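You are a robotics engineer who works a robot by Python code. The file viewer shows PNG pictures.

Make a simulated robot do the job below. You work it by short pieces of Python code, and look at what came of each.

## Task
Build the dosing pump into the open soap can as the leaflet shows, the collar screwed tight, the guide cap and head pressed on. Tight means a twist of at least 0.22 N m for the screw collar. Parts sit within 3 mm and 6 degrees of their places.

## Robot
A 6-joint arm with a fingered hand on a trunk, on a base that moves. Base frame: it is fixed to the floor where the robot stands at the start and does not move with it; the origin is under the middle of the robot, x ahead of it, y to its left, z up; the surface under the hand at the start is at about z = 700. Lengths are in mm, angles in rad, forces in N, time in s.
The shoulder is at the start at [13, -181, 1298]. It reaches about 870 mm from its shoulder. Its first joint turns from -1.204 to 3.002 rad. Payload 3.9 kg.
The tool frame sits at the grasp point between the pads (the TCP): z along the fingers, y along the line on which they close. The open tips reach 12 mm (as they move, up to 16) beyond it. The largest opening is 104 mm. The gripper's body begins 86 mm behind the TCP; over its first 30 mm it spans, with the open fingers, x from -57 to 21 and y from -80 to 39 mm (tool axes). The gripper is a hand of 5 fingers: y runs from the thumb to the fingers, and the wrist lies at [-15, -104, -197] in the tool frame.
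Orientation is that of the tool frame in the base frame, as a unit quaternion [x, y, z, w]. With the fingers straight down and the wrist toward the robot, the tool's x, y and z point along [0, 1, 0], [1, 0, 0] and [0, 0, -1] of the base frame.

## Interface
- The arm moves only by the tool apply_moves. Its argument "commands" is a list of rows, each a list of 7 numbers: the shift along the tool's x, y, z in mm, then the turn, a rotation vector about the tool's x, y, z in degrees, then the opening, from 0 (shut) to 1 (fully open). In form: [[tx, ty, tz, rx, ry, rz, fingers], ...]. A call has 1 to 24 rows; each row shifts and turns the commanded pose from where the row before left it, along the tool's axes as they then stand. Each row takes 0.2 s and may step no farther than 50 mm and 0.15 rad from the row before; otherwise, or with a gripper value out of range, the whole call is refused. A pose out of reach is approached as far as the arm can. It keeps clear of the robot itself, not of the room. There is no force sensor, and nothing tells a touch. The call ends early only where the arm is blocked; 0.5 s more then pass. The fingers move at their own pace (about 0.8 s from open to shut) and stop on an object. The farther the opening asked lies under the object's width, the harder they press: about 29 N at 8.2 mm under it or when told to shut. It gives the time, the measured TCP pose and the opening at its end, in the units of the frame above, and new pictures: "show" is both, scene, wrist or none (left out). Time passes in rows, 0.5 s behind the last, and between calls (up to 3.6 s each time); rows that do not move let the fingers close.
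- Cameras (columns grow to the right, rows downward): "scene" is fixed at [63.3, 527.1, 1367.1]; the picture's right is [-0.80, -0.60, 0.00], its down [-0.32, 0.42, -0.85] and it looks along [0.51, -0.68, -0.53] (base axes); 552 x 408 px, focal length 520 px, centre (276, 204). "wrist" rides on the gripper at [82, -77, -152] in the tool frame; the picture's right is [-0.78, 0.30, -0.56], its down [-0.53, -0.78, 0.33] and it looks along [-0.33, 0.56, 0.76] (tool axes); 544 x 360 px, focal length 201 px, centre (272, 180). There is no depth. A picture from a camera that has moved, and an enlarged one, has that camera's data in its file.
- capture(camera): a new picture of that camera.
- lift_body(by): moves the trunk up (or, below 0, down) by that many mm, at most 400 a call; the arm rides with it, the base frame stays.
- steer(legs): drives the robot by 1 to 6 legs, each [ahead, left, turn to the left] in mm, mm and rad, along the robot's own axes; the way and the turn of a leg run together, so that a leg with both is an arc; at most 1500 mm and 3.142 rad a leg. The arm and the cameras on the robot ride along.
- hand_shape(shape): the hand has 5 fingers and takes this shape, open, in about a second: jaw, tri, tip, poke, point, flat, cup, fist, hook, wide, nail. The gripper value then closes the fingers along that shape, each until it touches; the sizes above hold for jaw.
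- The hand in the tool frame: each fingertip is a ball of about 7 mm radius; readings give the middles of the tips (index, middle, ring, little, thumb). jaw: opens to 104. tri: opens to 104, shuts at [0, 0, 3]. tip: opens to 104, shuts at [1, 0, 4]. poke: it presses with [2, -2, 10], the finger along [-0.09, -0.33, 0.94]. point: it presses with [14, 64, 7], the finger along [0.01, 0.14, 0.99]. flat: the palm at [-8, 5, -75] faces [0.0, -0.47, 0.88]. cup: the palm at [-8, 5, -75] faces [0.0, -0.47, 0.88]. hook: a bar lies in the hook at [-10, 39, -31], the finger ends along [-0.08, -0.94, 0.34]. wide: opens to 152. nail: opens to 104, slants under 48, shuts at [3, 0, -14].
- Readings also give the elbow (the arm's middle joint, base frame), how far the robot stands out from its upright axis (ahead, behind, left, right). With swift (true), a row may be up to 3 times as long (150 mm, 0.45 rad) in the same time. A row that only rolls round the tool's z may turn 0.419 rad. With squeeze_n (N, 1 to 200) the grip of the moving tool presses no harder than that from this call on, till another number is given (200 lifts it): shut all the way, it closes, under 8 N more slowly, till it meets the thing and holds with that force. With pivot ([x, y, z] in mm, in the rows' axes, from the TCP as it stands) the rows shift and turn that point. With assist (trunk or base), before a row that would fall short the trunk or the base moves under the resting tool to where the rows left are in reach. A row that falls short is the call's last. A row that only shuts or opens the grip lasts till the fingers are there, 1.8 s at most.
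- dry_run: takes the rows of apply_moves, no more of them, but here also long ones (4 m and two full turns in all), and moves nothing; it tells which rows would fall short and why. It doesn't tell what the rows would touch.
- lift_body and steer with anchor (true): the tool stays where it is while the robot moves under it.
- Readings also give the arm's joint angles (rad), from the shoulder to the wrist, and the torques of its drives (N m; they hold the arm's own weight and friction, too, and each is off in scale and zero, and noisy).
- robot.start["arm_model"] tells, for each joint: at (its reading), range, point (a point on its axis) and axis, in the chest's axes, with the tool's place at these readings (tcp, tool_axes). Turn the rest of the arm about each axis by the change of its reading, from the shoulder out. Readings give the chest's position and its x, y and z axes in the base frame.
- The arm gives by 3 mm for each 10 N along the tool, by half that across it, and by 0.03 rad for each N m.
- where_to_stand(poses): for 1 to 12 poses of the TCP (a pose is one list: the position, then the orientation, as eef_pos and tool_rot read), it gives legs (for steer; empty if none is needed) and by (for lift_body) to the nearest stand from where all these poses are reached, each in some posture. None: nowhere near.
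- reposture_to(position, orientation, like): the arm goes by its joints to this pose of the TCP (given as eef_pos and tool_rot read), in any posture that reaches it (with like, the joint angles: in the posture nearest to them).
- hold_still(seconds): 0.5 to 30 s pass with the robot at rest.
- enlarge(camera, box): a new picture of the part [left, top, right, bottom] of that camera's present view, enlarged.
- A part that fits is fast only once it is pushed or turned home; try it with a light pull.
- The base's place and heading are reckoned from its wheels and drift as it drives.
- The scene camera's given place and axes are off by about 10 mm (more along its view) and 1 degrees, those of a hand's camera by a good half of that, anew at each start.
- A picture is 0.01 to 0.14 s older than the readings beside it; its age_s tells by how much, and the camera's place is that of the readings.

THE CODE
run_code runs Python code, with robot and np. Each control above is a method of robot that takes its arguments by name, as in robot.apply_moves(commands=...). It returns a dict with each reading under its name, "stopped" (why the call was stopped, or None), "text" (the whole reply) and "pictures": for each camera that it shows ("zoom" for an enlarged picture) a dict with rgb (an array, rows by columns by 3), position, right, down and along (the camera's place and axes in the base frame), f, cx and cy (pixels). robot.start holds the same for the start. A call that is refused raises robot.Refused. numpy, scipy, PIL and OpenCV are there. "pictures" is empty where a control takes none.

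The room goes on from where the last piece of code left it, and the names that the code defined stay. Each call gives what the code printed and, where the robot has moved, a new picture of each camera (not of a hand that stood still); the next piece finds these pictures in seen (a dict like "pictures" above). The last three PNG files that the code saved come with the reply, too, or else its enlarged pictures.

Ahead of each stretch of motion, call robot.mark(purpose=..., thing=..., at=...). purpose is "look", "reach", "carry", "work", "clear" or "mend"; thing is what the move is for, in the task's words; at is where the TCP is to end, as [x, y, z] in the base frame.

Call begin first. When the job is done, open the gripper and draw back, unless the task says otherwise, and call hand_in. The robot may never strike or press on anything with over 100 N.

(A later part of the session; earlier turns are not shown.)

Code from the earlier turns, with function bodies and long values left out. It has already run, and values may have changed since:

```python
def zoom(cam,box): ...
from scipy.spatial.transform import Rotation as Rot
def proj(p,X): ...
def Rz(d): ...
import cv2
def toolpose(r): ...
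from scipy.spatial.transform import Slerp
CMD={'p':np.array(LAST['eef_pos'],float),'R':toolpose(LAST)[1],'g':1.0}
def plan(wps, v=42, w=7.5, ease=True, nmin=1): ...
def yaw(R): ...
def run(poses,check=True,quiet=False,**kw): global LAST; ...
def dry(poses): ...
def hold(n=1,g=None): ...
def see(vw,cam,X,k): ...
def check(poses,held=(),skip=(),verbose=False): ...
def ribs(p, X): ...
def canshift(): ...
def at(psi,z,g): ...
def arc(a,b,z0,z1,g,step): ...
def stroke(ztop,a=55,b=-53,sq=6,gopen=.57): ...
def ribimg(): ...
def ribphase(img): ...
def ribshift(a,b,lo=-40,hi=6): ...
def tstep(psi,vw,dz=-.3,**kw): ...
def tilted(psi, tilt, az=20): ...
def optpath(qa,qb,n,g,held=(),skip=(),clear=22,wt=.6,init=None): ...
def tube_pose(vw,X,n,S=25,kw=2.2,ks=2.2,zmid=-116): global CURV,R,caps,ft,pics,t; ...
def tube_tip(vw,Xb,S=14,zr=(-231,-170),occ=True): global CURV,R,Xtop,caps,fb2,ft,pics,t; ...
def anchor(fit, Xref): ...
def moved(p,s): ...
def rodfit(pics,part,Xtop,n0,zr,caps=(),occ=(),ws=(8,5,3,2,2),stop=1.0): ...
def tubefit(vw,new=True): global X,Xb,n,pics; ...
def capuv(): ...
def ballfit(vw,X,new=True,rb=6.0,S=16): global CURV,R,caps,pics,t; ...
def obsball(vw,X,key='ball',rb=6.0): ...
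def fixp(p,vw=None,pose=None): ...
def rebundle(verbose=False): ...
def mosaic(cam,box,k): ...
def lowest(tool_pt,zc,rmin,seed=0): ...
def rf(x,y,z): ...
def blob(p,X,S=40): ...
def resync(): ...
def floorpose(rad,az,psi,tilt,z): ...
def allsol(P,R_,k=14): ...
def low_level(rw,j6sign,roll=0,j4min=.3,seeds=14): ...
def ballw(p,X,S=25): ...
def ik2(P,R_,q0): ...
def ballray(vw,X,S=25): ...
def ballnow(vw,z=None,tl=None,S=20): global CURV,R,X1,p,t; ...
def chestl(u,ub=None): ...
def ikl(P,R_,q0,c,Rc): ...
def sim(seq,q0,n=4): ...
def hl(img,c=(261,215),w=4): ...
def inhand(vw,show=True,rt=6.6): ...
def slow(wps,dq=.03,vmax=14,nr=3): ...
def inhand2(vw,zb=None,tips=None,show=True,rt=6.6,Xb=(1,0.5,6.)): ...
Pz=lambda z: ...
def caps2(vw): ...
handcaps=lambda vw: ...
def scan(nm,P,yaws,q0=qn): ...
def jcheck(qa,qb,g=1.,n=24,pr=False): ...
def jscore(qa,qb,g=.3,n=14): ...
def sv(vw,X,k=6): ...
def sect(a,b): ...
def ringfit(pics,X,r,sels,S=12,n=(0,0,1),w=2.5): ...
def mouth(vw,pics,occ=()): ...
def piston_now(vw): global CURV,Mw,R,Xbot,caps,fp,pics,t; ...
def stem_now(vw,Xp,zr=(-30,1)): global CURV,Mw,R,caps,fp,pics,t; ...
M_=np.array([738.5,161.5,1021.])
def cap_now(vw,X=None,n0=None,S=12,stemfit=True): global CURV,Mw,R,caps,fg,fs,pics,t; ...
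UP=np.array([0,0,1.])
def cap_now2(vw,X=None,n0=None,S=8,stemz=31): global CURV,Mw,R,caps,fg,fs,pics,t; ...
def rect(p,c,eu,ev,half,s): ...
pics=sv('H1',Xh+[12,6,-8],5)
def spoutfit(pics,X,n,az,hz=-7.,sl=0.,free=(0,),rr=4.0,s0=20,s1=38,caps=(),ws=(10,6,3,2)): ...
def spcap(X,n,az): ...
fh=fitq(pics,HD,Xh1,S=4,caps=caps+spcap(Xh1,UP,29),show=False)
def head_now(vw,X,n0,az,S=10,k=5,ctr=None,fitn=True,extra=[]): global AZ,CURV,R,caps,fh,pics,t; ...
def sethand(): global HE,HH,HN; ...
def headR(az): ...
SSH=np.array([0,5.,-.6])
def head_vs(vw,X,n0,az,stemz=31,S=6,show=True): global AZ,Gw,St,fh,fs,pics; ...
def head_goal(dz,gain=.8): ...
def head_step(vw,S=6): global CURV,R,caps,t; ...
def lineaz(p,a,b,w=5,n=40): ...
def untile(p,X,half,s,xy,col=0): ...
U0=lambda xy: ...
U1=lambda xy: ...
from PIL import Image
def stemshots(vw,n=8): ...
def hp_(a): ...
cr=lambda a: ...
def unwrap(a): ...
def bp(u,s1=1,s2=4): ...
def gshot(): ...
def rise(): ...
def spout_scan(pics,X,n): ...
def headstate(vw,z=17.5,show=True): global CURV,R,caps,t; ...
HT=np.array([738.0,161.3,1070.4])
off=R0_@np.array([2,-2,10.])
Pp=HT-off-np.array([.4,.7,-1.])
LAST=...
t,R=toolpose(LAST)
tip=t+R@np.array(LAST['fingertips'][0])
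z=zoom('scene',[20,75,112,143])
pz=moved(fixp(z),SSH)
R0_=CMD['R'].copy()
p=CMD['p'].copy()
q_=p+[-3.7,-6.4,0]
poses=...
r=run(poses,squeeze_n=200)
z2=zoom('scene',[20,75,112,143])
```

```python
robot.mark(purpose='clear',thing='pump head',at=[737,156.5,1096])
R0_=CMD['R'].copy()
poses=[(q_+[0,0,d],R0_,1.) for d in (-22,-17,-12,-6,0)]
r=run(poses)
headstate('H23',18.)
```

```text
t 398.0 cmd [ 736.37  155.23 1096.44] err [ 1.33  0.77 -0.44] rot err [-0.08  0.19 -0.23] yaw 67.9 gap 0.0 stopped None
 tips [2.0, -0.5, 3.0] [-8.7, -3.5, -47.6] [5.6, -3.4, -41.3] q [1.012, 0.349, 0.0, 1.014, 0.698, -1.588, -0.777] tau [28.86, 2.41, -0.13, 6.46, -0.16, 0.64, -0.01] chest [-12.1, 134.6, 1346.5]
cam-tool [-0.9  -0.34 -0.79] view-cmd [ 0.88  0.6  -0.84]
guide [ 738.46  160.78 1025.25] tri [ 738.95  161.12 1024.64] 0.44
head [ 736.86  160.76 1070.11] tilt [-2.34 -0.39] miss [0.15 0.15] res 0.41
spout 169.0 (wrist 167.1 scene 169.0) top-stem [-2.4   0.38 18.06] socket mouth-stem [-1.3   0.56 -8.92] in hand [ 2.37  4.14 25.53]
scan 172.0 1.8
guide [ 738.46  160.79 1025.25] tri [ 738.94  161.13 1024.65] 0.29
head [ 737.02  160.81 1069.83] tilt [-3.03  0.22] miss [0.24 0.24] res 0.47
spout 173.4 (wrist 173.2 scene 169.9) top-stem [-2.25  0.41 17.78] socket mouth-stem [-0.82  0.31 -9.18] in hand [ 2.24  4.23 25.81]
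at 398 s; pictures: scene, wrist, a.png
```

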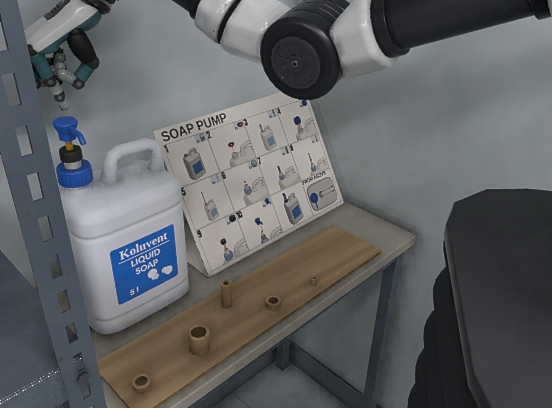

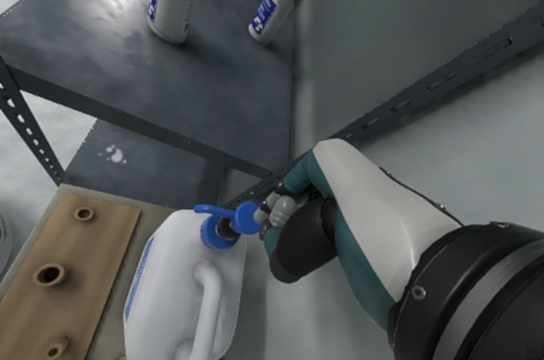

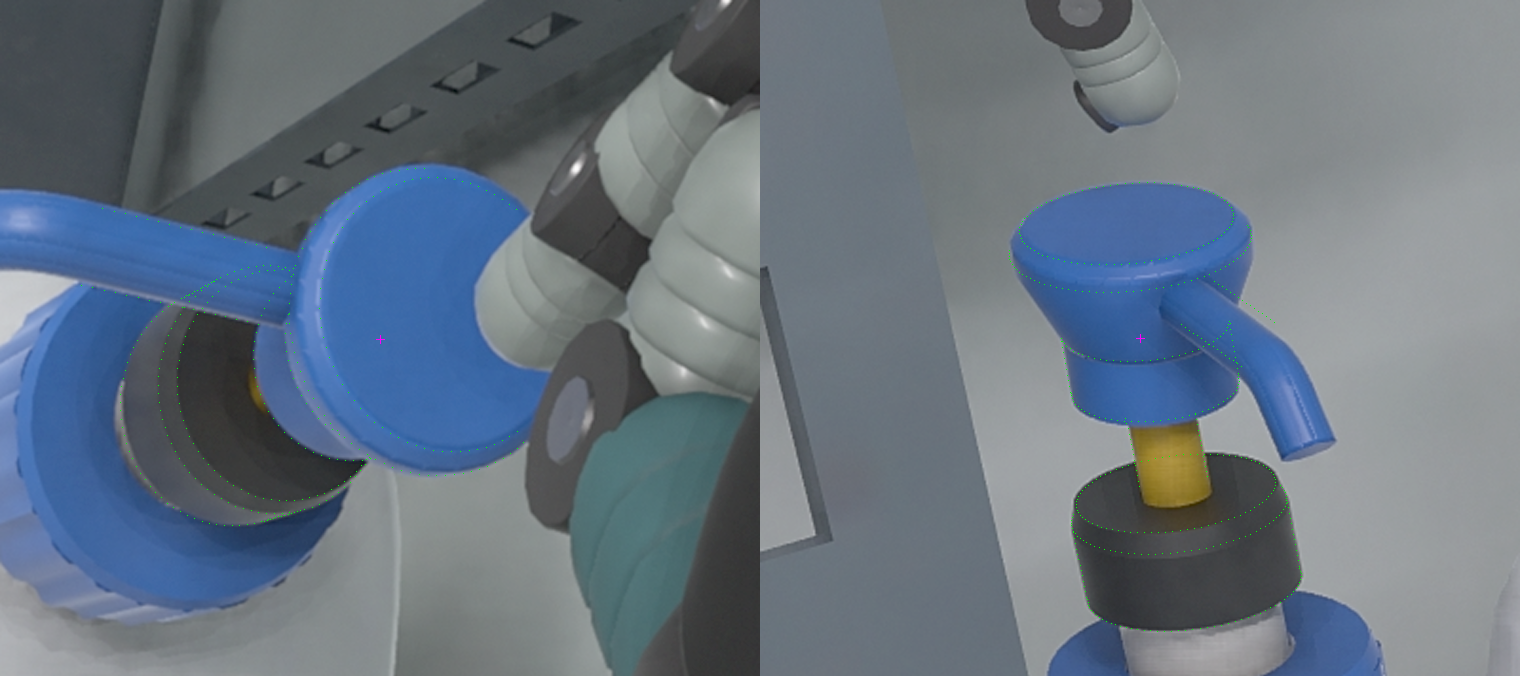

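```python
n0=fh['n'];print(n0,fh['X'])
Rv=Rz(-2.5)@CMD['R']
Rt=Rot.from_rotvec(np.cross(UP,n0)).as_matrix()@Rv
Pn=np.array([738.1,159.3,1052.0])
CMD['g']=1.
check(hold(1,1.),skip=('head','piston','guide'))
poses=plan([(Pn+n0*30,Rt,.6),(Pn+n0*12,Rt,.48),(Pn,Rt,.4)],v=14)
for p_ in poses: print(p_[0],round(yaw(p_[1]),1),round(p_[2],2))
check(poses,skip=('head','piston','guide'));print(dry(poses)['text'])
```

```text
[-0.05  0.    1.  ] [ 737.02  160.81 1069.83]
1 rows; unreachable 0 margin [ 0.42 65.65] max dq 0.01 {}
[ 736.4   157.53 1090.86] 67.1 0.84
[ 736.63  159.41 1078.14] 65.6 0.57
[ 737.41  159.35 1065.05] 65.6 0.49
[ 737.89  159.31 1055.91] 65.6 0.43
[ 738.1  159.3 1052. ] 65.6 0.4
5 rows; unreachable 0 margin [ 0.44 70.3 ] max dq 0.05 {'neck': (22, 4)}
5 rows; dry: every row is in reach
fingertips at the last pose, as now bent (base frame): [[737.0, 161.0, 1048.0], [742.0, 153.0, 1099.0], [755.0, 143.0, 1107.0], [765.0, 136.0, 1115.0], [729.0, 160.0, 1092.0]]
every row is in reach
fingertips at the last pose, as now bent (base frame): [[737.0, 161.0, 1048.0], [742.0, 153.0, 1099.0], [755.0, 143.0, 1107.0], [765.0, 136.0, 1115.0], [729.0, 160.0, 1092.0]]
at 398 s; pictures: scene, wrist
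```

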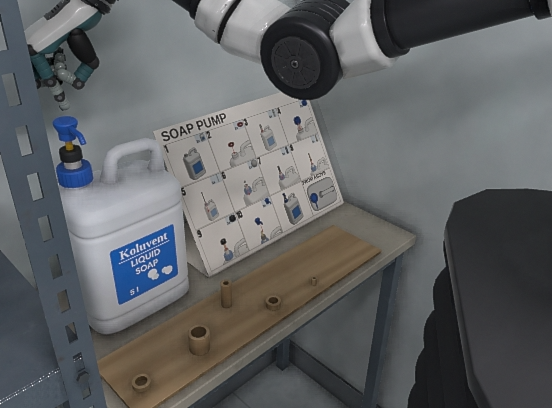

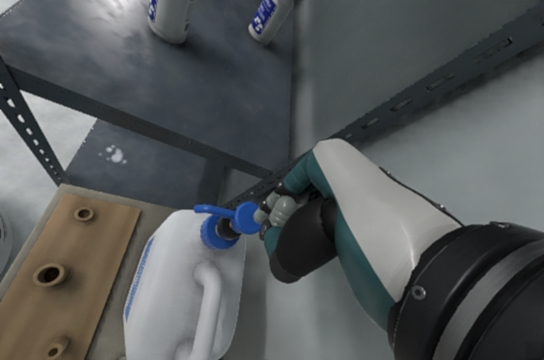

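```python
robot.mark(purpose='mend',thing='pump head',at=[738.5,160.2,1051])
r=robot.hand_shape(shape='tri');LAST=r;print(r['fingertips'],r['finger_gap'])
r=run(poses)
headstate('H24',17.9)
```

```text
[[8.5, 53.9, 3.6], [-9.3, 55.6, 4.1], [-25.4, -6.9, -55.8], [-38.1, -9.5, -61.9], [0.1, -57.8, 2.4]] 96.2
t 400.9 cmd [ 738.1  159.3 1052. ] err [ 0.8  0.8 -0.7] rot err [ 0.03 -0.03  0.15] yaw 65.8 gap 40.1 stopped None
 tips [8.7, 26.6, 4.2] [-8.8, 26.2, 3.5] [0.1, -26.3, 2.7] q [0.902, 0.332, 0.0, 1.065, 0.668, -1.463, -0.78] tau [27.94, 2.53, 0.26, 6.47, -0.26, 0.79, 0.01] chest [-12.1, 134.6, 1346.5]
cam-tool [ 0.56  0.13 -0.95] view-cmd [ 1.08  0.87 -1.18]
guide [ 738.73  160.69 1025.25] tri [ 739.39  160.99 1024.47] 0.43
head [ 737.11  160.62 1069.97] tilt [-2.46  0.01] miss [0.01 0.01] res 0.44
spout 168.7 (wrist 166.2 scene 169.4) top-stem [-2.42  0.34 17.92] socket mouth-stem [-1.26  0.34 -9.05] in hand [  0.97   0.19 -19.24]
scan 172.0 1.9333333333333333
guide [ 738.72  160.69 1025.25] tri [ 739.37  161.   1024.48] 0.33
head [ 737.12  160.48 1069.91] tilt [-2.93 -0.37] miss [0.13 0.13] res 0.45
spout 173.4 (wrist 173.4 scene 169.5) top-stem [-2.4   0.18 17.86] socket mouth-stem [-1.02  0.36 -9.1 ] in hand [  0.91   0.05 -19.18]
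at 401 s; pictures: scene, wrist, a.png
```

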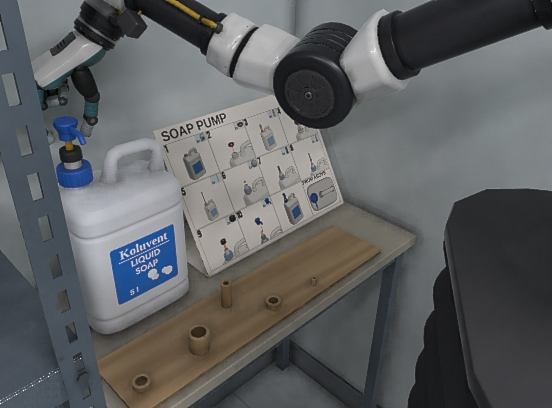

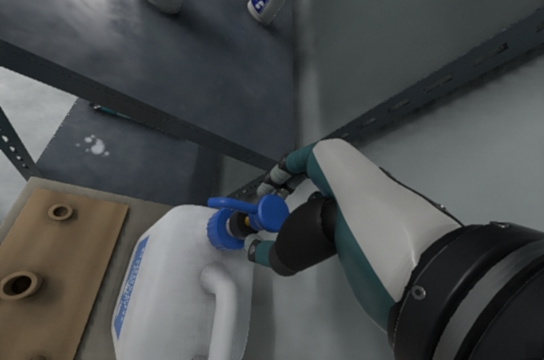

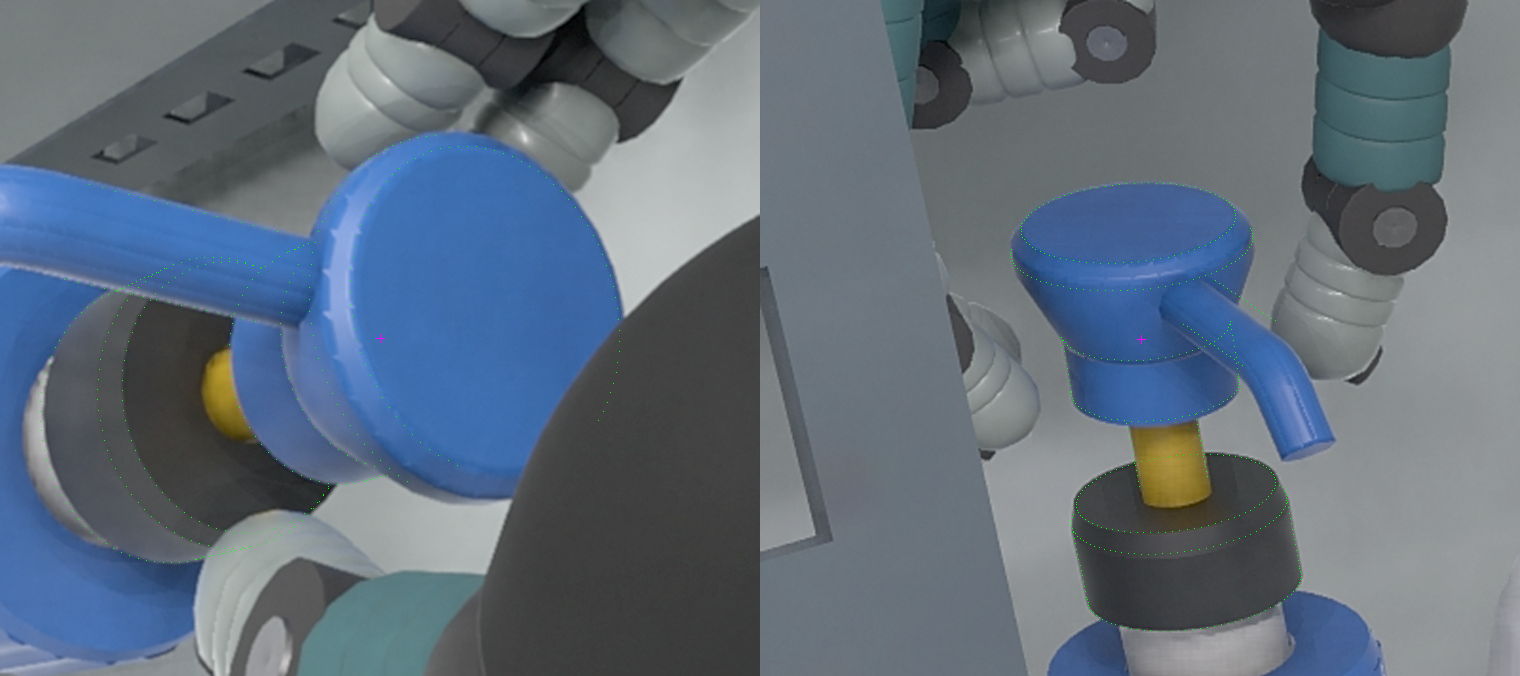

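```python
robot.mark(purpose='mend',thing='pump head',at=[738.9,160,1049])
r=run(hold(1,0.),squeeze_n=7)
Rv=Rz(-1.)@Rv if False else Rv
sl=Slerp([0,1],Rot.from_matrix([Rt,Rv]))
Pv=np.array([738.3,159.4,1052.0])
poses=[(Pn+(Pv-Pn)*s+[0,0,d],sl(s).as_matrix(),0.) for s,d in ((.3,-1),(.7,-3),(1,-6),(1,-10),(1,-14),(1,-16))]
r=run(poses,squeeze_n=200)
headstate('H25',17.4)
```

```text
t 402.6 cmd [ 738.1  159.3 1052. ] err [ 0.7  1.2 -0.7] rot err [ 0.03 -0.03  0.15] yaw 65.8 gap 16.3 stopped None
 tips [8.6, 14.3, 3.6] [-7.6, 13.9, 3.8] [-0.1, -17.6, 3.3] q [0.902, 0.332, 0.0, 1.065, 0.67, -1.463, -0.78] tau [26.5, 3.25, -0.06, 6.96, -0.25, 0.64, 0.07] chest [-12.0, 134.8, 1346.5]
t 404.4 cmd [ 738.3  159.4 1036. ] err [-0.1  0.7  9.9] rot err [ 0.21 -0.68  0.04] yaw 65.6 gap 13.2 stopped None
 tips [11.7, 13.8, 4.7] [-13.7, 9.9, 1.6] [-0.4, -14.2, 2.0] q [0.955, 0.332, 0.0, 0.953, 0.679, -1.457, -0.803] tau [13.51, 0.66, 0.08, 1.59, -0.18, -0.52, -0.03] chest [-16.3, 134.1, 1348.4]
cam-tool [-0.04  0.74  0.86] view-cmd [-0.12  1.07 10.33]
guide [ 737.31  161.86 1025.25] tri [ 737.47  162.03 1025.35] 0.31
head [ 736.79  163.13 1069.44] tilt [-1.06  0.67] miss [0.12 0.12] res 0.44
spout 168.9 (wrist 166.6 scene 169.8) top-stem [-1.32  1.67 17.39] socket mouth-stem [-0.82  1.35 -9.6 ] in hand [  1.98   2.33 -23.11]
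scan 172.0 1.9333333333333333
guide [ 737.31  161.85 1025.25] tri [ 737.48  162.02 1025.35] 0.29
head [ 736.81  163.09 1069.35] tilt [-1.35  0.62] miss [0.1 0.1] res 0.41
spout 174.0 (wrist 174.0 scene 170.2) top-stem [-1.29  1.64 17.3 ] socket mouth-stem [-0.65  1.34 -9.69] in hand [  1.94   2.3  -23.01]
at 404 s; pictures: scene, wrist, a.png
```

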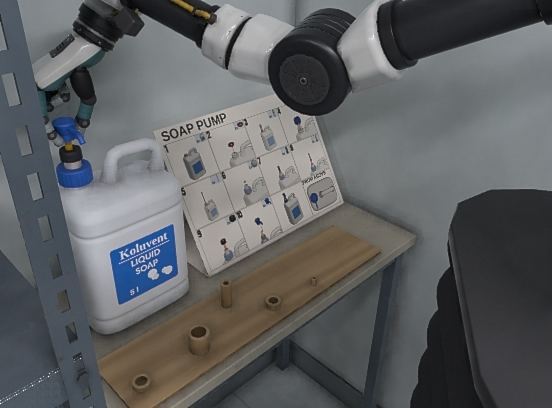

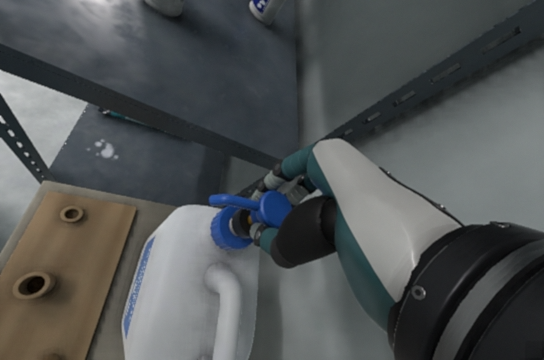

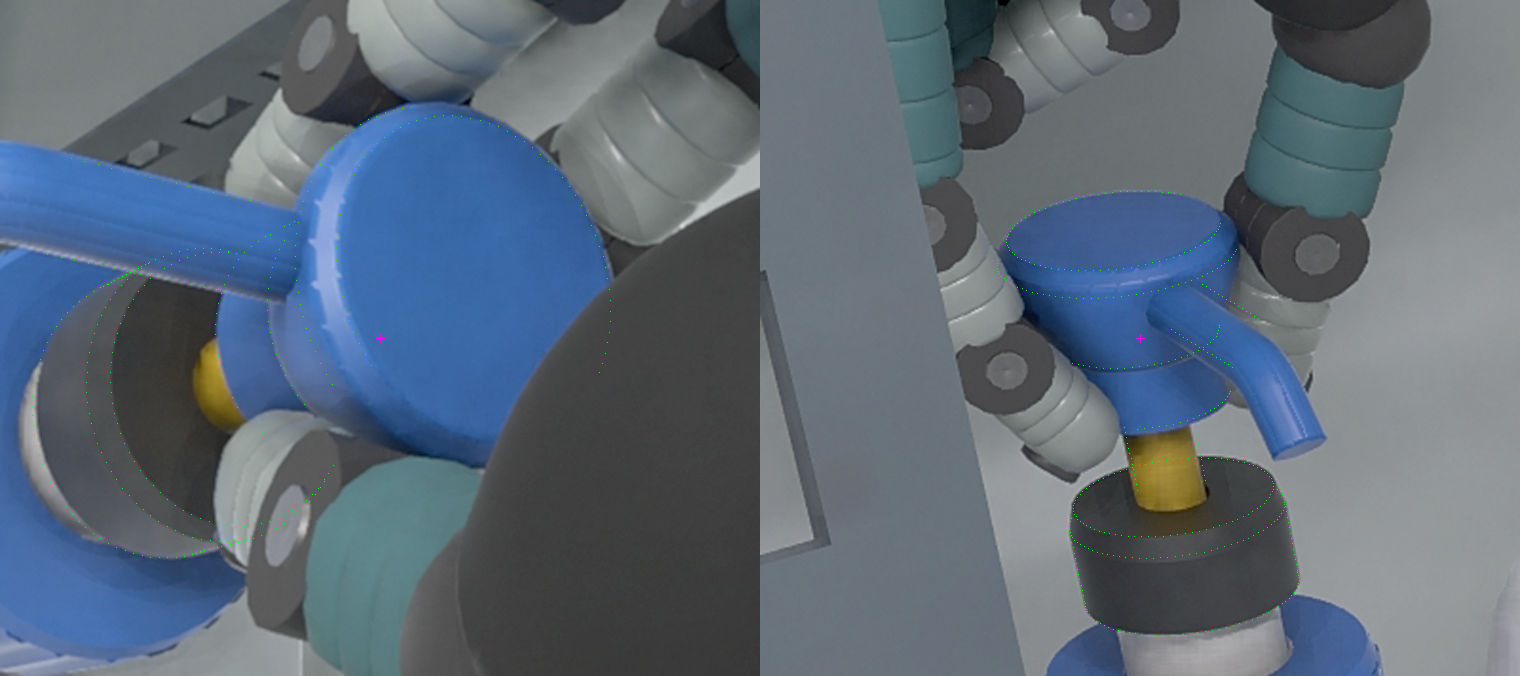

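```python
robot.mark(purpose='clear',thing='pump head',at=[738.8,160,1046])
Ru=Rot.from_rotvec(np.radians([0.3,0.6,0])).as_matrix()@Rz(-1.3)@Rv
sl=Slerp([0,1],Rot.from_matrix([Rv,Ru]));p=CMD['p'].copy();e=np.array([738.4,159.0,1045.3])
poses=[(p+(e-p)*s,sl(s).as_matrix(),0.) for s in (.35,.75,1.)]+[(e,Ru,0.),(e,Ru,.46)]
r=run(poses)
headstate('H26',17.5)
```

```text
t 406.6 cmd [ 738.4  159.  1045.3] err [ 0.1  1.3 -1.4] rot err [-0.34  0.19  0.07] yaw 64.3 gap 48.3 stopped None
 tips [9.4, 31.2, 3.8] [-8.9, 30.7, 4.2] [-0.4, -31.7, 3.3] q [0.948, 0.328, 0.0, 0.967, 0.67, -1.468, -0.766] tau [28.06, 2.71, 0.02, 7.4, -0.16, 0.66, 0.06] chest [-12.3, 135.4, 1347.3]
cam-tool [-0.27  0.42  0.27] view-cmd [-0.03  1.51 -1.26]
guide [ 738.02  161.3  1025.25] tri [ 738.46  161.55 1024.83] 0.44
head [ 737.12  162.12 1069.79] tilt [-0.51  0.81] miss [0.08 0.08] res 0.27
spout 168.7 (wrist 165.3 scene 168.8) top-stem [-1.7   1.22 17.74] socket mouth-stem [-1.46  0.84 -9.26] in hand [  1.92   1.08 -25.74]
scan 171.0 2.0
guide [ 737.96  161.33 1025.25] tri [ 738.38  161.59 1024.87] 0.45
head [ 737.18  162.1  1069.77] tilt [-0.52  0.7 ] miss [0.17 0.17] res 0.37
spout 172.3 (wrist 172.2 scene 168.8) top-stem [-1.57  1.17 17.72] socket mouth-stem [-1.33  0.84 -9.28] in hand [  1.86   1.08 -25.72]
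at 407 s; pictures: scene, wrist, a.png
```

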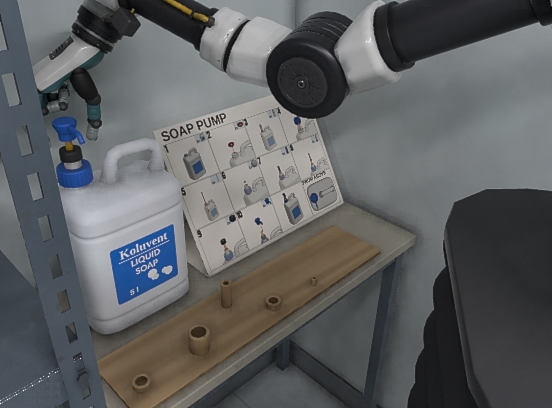

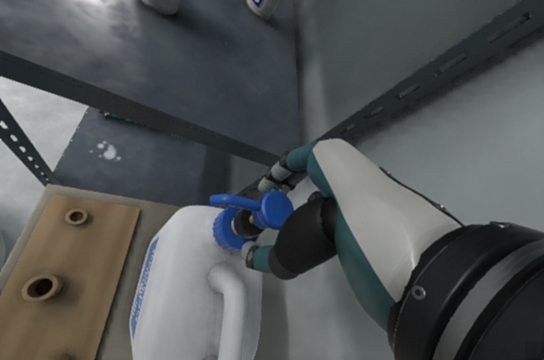

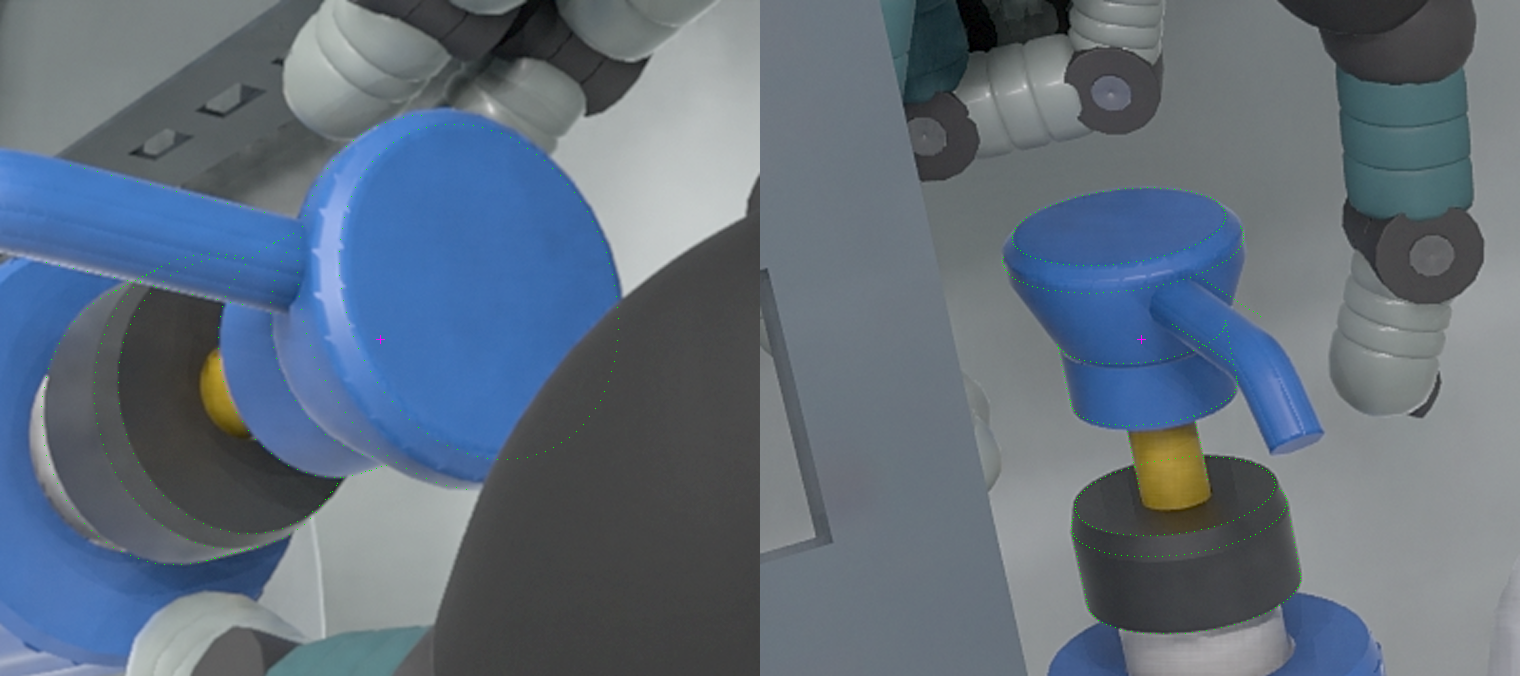

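```python
robot.mark(purpose='clear',thing='pump head',at=[600,90,1125])
p=CMD['p'].copy()
poses=plan([(p+[-.5,.3,20],None,.54),(p+[-1,0,52],None,.6),((715,145,1120),58,.7),((600,90,1125),42,1.)],v=30)
for p_ in poses: print(p_[0],round(yaw(p_[1]),1),round(p_[2],2))
check(poses,skip=('head','piston','guide'));d=dry(poses)
if 'every row is in reach' in d['text']:
    r=run(poses)
    canshift()
    z=zoom('scene',[22,100,114,195]);Image.fromarray(z['rgb'].astype(np.uint8)).save('b.png')
```

```text
[ 738.05  159.25 1058.25] 64.3 0.51
[ 737.62  159.16 1088.01] 64.3 0.58
[ 728.38  153.18 1112.52] 60.9 0.65
[ 705.76  139.84 1121.04] 56.4 0.73
[ 682.95  127.77 1122.91] 52.8 0.8
[ 657.88  115.47 1124.13] 49.2 0.86
[ 630.32  102.89 1124.8 ] 45.6 0.93
[ 609.4    93.9  1124.98] 43.1 0.98
[ 600.   90. 1125.] 42.0 1.0
9 rows; unreachable 0 margin [ 0.28 65.08] max dq 0.21 {'neck': (31, 0)}
9 rows; dry: every row is in reach
fingertips at the last pose, as now bent (base frame): [[618.0, 118.0, 1120.0], [630.0, 105.0, 1120.0], [612.0, 68.0, 1180.0], [619.0, 59.0, 1186.0], [577.0, 70.0, 1121.0]]
t 409.6 cmd [ 600.   90. 1125.] err [0.6 0.5 1.1] rot err [-0.16  0.2   0.1 ] yaw 42.1 gap 102.6 stopped None
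 tips [9.1, 58.2, 2.7] [-8.8, 59.1, 3.4] [0.2, -59.4, 1.2] q [0.461, 0.606, 0.0, 2.023, 0.75, -1.738, 0.086] tau [18.36, 5.05, -0.23, 4.53, -0.45, 1.01, -0.03] chest [-12.1, 134.2, 1348.0]
can shift px (handle, label L, label R) [(0, 0, 0.99), (0, 0, 1.0), (0, 0, 1.0)]
at 410 s; pictures: scene, wrist, b.png
```

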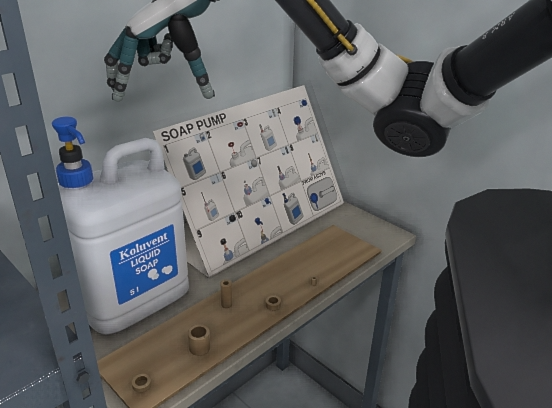

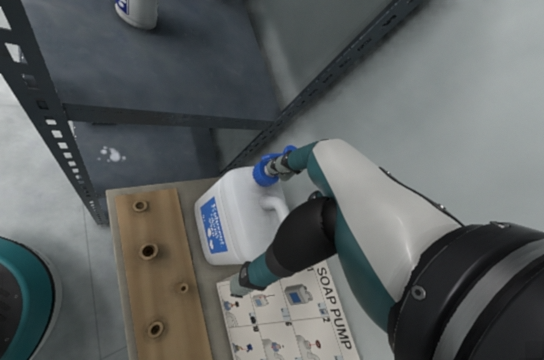

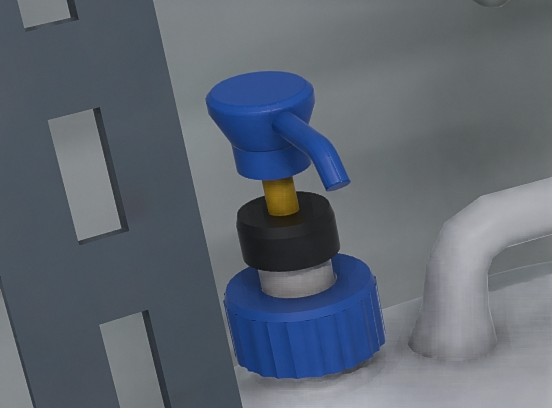

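```python
old=pics[1]['rgb'].astype(np.uint8)
new=see('H26','s',M_+[0,0,30]-SSH,5)['rgb'].astype(np.uint8)
for nm,X_,h in(('head',fh['X']-[0,0,6],40),('spout tip',fh['X']+[-52,7,-14],16),('guide',Gw-[0,0,6],40)):
    u_,v_=proj(pics[1],X_).astype(int);tm=old[v_-h:v_+h,u_-h:u_+h]
    _,s,_,loc=cv2.minMaxLoc(cv2.matchTemplate(new,tm,cv2.TM_CCOEFF_NORMED));print(nm,loc[0]-(u_-h),loc[1]-(v_-h),round(s,3))
L1=zoom('scene',[270,150,350,215])['rgb'];L2=zoom('scene',[150,80,350,280])['rgb']
H_=max(L1.shape[0],L2.shape[0],new.shape[0])
Image.fromarray(np.hstack([np.pad(a,((0,H_-a.shape[0]),(0,0),(0,0))) for a in(new,L1,L2)]).astype(np.uint8)).save('a.png')
```

```text
head 0 0 0.705
spout tip 0 0 0.993
guide 0 0 0.994
at 410 s; pictures: a.png
```

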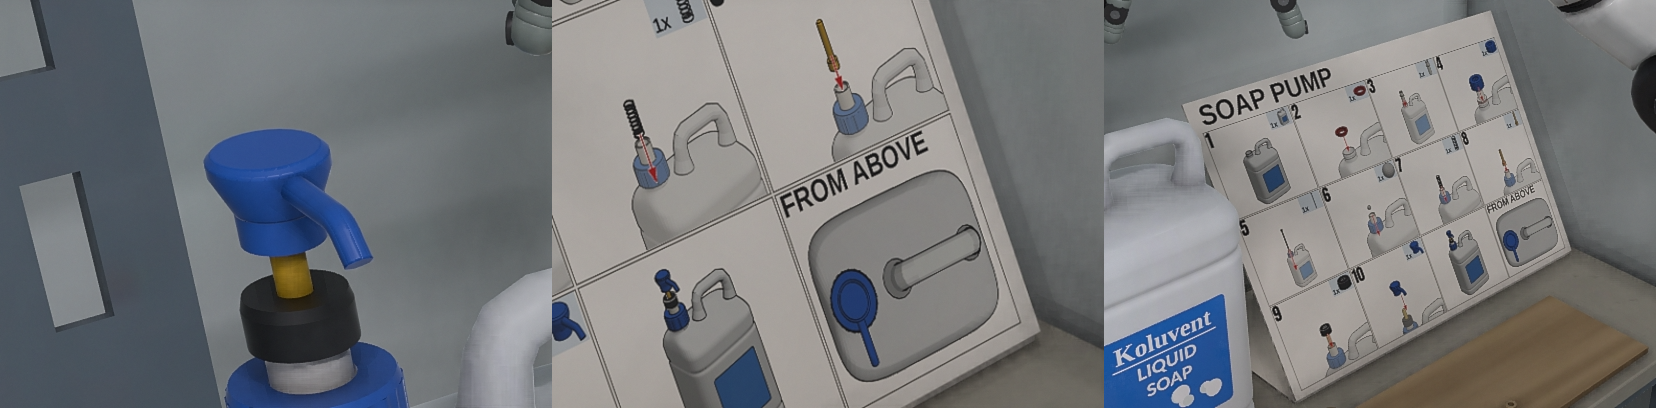

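Request:
hand_in()

```text
Handed in.
```

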